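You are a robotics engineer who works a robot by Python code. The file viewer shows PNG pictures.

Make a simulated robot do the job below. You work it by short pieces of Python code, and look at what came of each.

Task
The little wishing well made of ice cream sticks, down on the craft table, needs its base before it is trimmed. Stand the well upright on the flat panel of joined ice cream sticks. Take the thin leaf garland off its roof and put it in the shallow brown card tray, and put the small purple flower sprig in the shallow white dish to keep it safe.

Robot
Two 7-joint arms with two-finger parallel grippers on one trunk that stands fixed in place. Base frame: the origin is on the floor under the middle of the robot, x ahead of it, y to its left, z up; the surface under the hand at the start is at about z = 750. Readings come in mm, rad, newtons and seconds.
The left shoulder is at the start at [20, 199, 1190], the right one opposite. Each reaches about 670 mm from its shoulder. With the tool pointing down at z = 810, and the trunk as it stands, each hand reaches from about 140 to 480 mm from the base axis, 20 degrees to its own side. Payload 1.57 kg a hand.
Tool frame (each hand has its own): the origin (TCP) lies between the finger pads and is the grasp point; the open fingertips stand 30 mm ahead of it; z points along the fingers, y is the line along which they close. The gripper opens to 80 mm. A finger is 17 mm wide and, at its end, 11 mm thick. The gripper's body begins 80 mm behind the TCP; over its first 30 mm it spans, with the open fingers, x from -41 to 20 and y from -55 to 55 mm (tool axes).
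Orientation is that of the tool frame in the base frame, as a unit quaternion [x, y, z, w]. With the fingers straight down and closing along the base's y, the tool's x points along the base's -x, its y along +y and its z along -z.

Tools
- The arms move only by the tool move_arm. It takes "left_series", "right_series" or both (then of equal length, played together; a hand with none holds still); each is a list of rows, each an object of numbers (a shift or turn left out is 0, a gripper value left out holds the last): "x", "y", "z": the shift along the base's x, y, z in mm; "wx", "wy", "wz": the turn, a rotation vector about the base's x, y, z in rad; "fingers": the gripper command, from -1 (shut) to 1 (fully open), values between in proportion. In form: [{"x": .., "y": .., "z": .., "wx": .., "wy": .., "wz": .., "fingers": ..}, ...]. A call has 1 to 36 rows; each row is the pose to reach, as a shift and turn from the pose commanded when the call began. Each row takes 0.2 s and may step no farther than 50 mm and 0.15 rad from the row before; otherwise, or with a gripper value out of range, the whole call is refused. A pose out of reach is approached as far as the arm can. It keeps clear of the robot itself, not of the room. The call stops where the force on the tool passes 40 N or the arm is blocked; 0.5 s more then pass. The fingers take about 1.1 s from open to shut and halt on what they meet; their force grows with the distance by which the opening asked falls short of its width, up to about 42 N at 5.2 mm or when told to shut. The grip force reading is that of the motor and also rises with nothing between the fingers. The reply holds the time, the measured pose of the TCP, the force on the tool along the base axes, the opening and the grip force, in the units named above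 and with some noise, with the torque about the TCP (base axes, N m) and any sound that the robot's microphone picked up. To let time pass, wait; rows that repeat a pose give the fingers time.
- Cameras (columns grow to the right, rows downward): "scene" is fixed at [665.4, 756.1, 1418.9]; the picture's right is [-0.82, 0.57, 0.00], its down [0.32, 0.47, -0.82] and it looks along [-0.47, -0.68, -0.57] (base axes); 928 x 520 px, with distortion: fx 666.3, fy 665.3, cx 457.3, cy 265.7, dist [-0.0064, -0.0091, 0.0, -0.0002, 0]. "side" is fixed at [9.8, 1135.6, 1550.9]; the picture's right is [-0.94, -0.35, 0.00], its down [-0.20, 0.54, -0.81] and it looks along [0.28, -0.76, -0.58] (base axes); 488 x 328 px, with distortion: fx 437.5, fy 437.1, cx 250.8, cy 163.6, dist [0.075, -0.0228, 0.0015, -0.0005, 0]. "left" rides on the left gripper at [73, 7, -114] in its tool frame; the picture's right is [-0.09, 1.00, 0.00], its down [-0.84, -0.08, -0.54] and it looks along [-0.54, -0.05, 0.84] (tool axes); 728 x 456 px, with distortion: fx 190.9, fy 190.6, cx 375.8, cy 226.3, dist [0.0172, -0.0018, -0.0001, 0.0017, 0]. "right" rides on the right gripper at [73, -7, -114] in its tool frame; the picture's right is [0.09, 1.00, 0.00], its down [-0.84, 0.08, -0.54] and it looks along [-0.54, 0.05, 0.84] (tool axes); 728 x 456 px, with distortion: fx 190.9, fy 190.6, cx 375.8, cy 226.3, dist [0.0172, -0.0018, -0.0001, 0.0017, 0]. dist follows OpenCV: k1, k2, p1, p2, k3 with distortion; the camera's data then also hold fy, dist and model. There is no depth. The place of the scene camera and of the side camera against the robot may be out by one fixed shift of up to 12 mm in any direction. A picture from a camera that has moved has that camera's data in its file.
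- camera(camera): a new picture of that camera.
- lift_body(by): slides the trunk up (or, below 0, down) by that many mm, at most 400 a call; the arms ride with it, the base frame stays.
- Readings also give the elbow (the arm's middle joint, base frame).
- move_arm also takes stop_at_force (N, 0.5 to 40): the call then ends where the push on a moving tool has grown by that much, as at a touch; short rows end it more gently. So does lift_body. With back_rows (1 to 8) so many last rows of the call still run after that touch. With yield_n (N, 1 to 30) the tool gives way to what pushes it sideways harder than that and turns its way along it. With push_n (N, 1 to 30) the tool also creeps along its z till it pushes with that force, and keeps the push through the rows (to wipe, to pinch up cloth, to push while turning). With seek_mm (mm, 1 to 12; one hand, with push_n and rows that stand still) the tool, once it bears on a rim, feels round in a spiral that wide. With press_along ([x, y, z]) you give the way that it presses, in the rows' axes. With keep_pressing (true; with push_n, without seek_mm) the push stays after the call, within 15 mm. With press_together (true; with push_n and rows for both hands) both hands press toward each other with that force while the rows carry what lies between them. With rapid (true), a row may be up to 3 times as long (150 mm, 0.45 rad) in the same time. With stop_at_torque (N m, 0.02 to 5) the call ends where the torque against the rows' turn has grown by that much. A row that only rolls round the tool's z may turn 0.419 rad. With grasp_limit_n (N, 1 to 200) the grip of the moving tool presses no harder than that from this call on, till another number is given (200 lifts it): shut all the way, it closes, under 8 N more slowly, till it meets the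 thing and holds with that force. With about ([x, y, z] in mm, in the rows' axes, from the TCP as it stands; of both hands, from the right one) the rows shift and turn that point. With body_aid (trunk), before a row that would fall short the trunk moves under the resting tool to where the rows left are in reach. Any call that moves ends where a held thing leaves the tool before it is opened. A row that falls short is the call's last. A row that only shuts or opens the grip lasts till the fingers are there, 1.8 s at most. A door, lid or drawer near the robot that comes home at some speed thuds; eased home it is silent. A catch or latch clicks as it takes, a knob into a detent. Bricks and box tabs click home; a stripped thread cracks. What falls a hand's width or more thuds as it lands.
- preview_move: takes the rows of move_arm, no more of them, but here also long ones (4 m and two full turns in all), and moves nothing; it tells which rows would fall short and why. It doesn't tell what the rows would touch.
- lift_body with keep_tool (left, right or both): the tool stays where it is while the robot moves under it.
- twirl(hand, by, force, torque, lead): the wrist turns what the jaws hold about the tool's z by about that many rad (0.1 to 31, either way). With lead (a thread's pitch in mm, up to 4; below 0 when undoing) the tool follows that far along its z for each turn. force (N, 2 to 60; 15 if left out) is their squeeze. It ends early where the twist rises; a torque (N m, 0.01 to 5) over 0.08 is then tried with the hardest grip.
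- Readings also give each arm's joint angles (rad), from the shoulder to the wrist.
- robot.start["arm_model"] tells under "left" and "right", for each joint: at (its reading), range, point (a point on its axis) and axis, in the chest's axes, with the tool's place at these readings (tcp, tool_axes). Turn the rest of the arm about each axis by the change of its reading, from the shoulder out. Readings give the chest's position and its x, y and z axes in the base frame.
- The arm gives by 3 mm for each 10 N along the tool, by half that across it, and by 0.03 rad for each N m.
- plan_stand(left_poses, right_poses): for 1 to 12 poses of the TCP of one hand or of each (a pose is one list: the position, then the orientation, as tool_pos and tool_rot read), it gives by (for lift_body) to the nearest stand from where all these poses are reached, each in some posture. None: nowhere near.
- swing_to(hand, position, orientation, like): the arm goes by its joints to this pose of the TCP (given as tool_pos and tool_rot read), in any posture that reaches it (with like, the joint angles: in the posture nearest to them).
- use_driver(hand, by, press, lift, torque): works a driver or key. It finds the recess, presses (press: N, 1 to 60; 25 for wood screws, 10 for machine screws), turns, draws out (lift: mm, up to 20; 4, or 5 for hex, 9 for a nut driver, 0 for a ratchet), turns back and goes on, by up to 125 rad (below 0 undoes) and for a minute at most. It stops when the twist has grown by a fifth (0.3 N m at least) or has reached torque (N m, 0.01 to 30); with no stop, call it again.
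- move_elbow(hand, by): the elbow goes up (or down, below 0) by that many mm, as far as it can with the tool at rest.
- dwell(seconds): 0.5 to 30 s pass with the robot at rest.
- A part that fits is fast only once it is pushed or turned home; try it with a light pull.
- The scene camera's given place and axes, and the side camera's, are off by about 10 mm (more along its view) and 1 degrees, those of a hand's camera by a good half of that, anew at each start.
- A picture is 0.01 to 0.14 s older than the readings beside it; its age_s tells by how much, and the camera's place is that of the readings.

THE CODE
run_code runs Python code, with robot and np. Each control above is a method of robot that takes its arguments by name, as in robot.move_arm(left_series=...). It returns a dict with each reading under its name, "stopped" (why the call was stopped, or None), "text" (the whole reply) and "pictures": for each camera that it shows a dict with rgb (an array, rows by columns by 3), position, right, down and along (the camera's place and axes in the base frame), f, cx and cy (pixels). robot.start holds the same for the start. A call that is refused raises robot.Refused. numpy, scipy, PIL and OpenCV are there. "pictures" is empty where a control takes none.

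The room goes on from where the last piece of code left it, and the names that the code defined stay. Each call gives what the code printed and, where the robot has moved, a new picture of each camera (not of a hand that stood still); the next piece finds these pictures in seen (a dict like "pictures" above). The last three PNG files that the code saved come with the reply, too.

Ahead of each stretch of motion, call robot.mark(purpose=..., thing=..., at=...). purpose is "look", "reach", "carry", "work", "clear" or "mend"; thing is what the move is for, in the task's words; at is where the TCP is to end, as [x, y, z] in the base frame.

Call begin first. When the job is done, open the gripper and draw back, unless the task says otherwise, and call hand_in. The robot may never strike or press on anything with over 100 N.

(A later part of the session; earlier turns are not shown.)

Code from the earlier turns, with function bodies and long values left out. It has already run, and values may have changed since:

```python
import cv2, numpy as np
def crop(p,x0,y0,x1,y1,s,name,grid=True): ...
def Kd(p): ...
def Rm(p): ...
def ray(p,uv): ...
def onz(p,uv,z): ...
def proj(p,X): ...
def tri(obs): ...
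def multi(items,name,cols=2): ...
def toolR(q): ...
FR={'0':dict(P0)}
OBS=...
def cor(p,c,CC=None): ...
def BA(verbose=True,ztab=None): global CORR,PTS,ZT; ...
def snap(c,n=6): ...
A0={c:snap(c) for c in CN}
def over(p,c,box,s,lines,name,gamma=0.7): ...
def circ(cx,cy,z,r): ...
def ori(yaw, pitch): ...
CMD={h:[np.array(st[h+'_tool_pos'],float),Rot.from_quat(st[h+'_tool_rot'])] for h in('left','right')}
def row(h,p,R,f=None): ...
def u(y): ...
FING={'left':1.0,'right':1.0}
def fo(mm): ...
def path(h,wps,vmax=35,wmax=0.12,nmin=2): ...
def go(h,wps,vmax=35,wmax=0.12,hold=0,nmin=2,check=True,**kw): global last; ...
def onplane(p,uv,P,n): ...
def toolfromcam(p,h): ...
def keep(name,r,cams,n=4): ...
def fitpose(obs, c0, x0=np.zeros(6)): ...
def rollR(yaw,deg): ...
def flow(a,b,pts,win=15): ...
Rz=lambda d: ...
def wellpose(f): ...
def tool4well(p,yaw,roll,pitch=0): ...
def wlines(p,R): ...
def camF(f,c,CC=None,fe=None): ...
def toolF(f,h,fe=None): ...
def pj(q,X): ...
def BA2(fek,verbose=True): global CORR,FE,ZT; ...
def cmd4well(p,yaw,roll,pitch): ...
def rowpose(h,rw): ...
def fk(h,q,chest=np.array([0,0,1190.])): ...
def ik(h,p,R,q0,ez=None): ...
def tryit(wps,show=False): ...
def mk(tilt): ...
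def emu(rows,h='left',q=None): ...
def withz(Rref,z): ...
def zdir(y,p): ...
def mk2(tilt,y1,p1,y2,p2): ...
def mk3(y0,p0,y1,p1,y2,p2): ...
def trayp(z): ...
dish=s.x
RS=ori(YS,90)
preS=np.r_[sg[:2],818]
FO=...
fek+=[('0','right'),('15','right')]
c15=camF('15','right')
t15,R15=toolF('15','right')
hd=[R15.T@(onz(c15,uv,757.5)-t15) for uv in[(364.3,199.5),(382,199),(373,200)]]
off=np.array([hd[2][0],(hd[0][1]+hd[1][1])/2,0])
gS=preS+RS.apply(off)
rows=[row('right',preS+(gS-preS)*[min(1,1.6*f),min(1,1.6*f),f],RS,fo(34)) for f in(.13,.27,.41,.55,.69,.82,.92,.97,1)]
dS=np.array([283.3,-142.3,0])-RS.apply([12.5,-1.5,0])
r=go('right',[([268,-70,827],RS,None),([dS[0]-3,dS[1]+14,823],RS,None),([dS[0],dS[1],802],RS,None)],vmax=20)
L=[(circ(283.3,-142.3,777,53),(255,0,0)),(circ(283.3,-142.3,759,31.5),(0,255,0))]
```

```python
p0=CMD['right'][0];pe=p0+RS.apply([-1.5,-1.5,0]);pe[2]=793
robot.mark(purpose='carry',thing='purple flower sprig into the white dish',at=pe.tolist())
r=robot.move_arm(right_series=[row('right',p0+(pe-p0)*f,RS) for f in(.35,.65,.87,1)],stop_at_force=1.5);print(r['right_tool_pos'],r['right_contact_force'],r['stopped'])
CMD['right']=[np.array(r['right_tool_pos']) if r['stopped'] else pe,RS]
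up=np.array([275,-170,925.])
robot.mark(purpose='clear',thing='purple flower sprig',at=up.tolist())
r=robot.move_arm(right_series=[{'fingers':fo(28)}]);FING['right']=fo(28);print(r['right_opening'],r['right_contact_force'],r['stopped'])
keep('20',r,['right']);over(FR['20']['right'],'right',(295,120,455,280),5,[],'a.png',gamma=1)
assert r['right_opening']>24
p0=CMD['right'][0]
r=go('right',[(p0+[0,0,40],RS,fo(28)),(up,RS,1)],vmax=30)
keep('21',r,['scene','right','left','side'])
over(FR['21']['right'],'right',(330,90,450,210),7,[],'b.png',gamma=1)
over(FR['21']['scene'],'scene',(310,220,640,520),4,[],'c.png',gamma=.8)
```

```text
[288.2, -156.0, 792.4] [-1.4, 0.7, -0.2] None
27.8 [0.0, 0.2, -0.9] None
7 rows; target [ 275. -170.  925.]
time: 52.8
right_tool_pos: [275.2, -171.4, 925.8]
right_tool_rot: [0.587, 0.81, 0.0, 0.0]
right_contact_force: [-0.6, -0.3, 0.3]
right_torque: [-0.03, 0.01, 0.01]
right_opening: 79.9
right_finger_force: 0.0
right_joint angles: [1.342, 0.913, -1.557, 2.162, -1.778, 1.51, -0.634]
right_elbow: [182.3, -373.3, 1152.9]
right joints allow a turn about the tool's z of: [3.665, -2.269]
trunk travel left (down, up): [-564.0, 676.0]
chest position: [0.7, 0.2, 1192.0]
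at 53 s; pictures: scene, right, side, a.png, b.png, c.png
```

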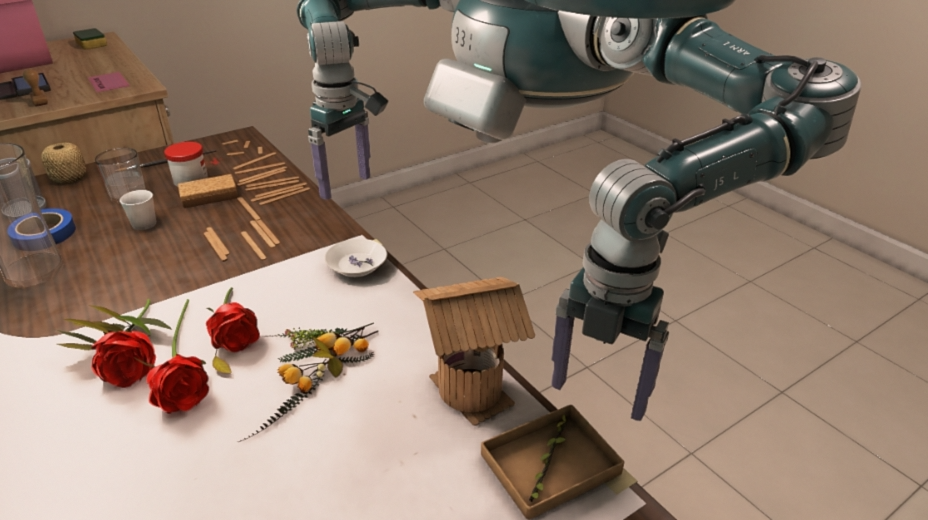

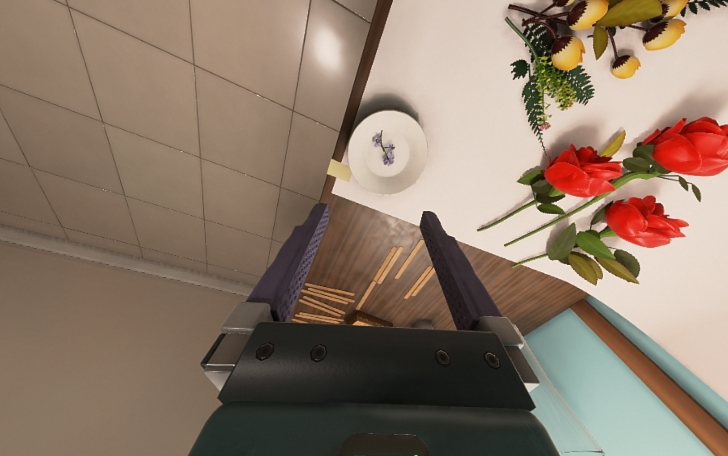

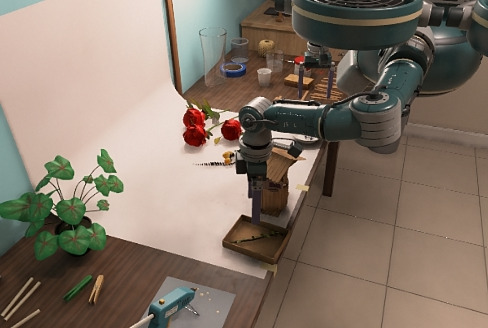

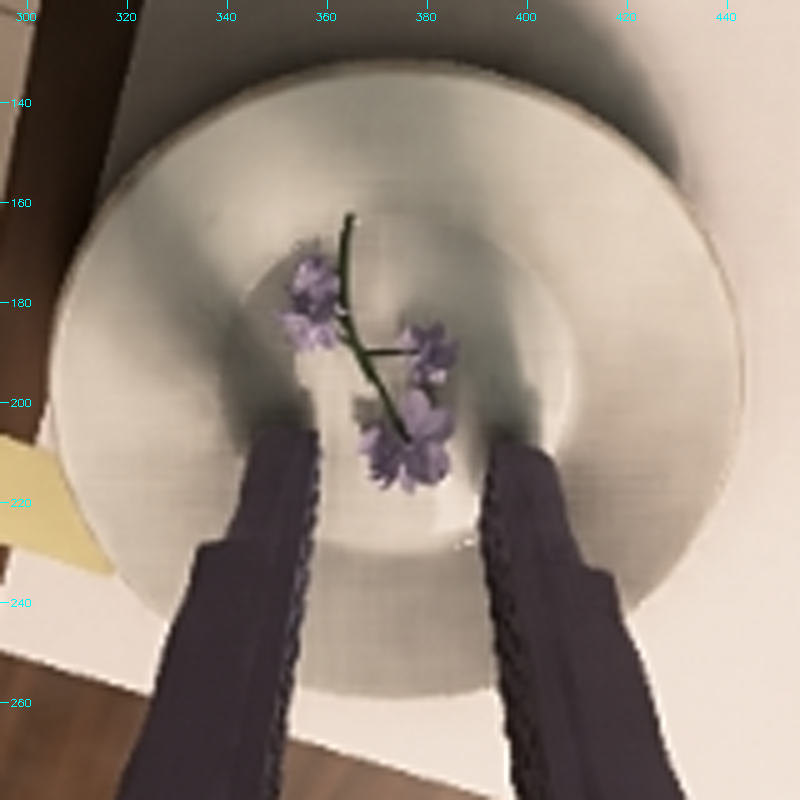

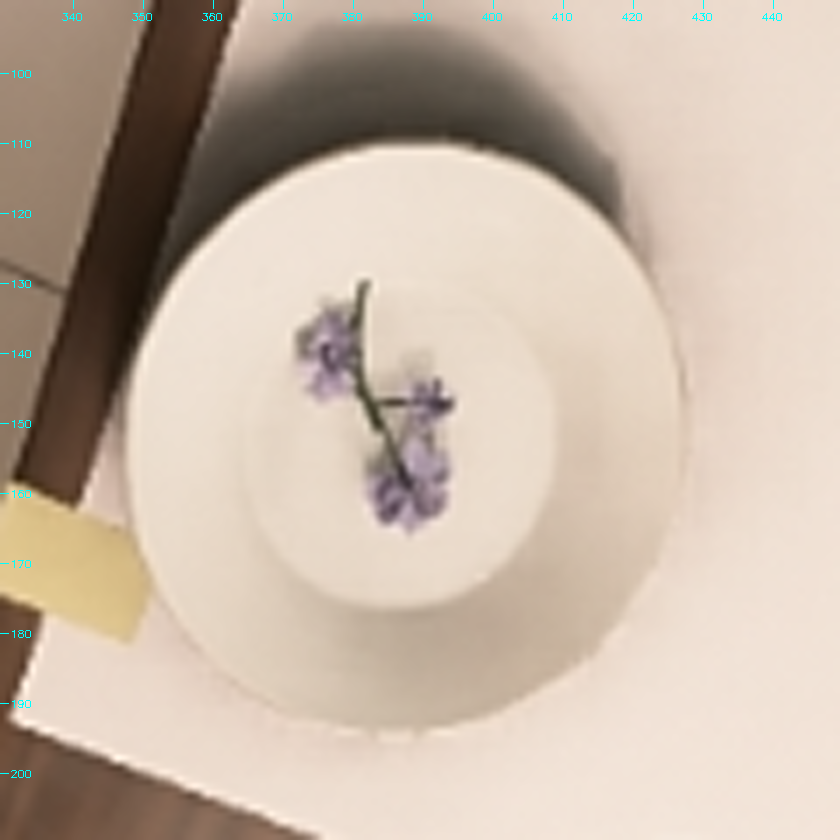

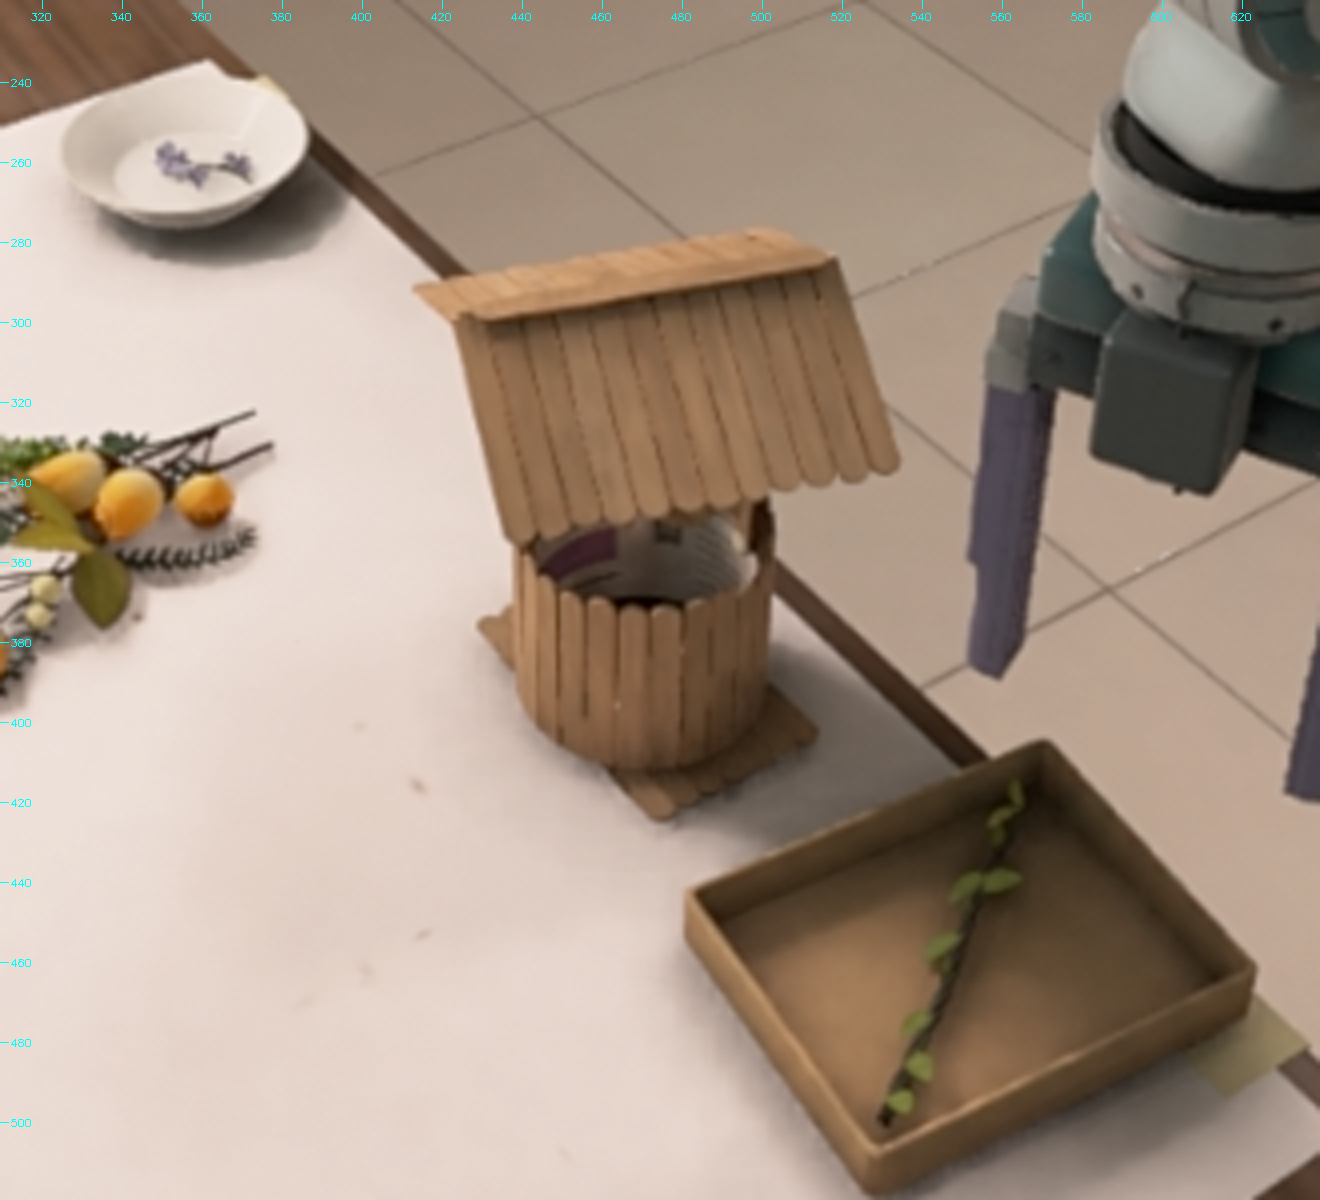

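```python
nm=['dish','tray','panel','rose','yellow sprig','cup','jar','loose sticks']
print(dict(zip(nm,flow(A0['scene'],FR['21']['scene'],[(384,258),(620,462),(429,377),(232,327),(341,345),(139,208),(184,152),(218,243)],9).round(1).tolist())))
print('well since release',flow(FR['9']['scene'],FR['21']['scene'],[(416,291),(531,335),(470,411)]).round(1).tolist())
print('plant, glue gun',flow(A0['side'],FR['21']['side'],[(72,210),(170,305)]).round(1).tolist())
```

```text
{'dish': [-0.0, 0.0], 'tray': [1.2999999523162842, -0.5], 'panel': [-0.5, -0.10000000149011612], 'rose': [-0.10000000149011612, 0.6000000238418579], 'yellow sprig': [0.0, 0.0], 'cup': [-0.0, -0.0], 'jar': [-0.10000000149011612, 0.0], 'loose sticks': [0.0, 0.0]}
well since release [[1.2000000476837158, 2.0], [-1.399999976158142, -5.099999904632568], [0.4000000059604645, 0.30000001192092896]]
plant, glue gun [[0.0, 0.0], [-0.0, 0.0]]
at 53 s; pictures: none, as the robot has not moved
```

Request:
hand_in()

```text
Handed in.
```

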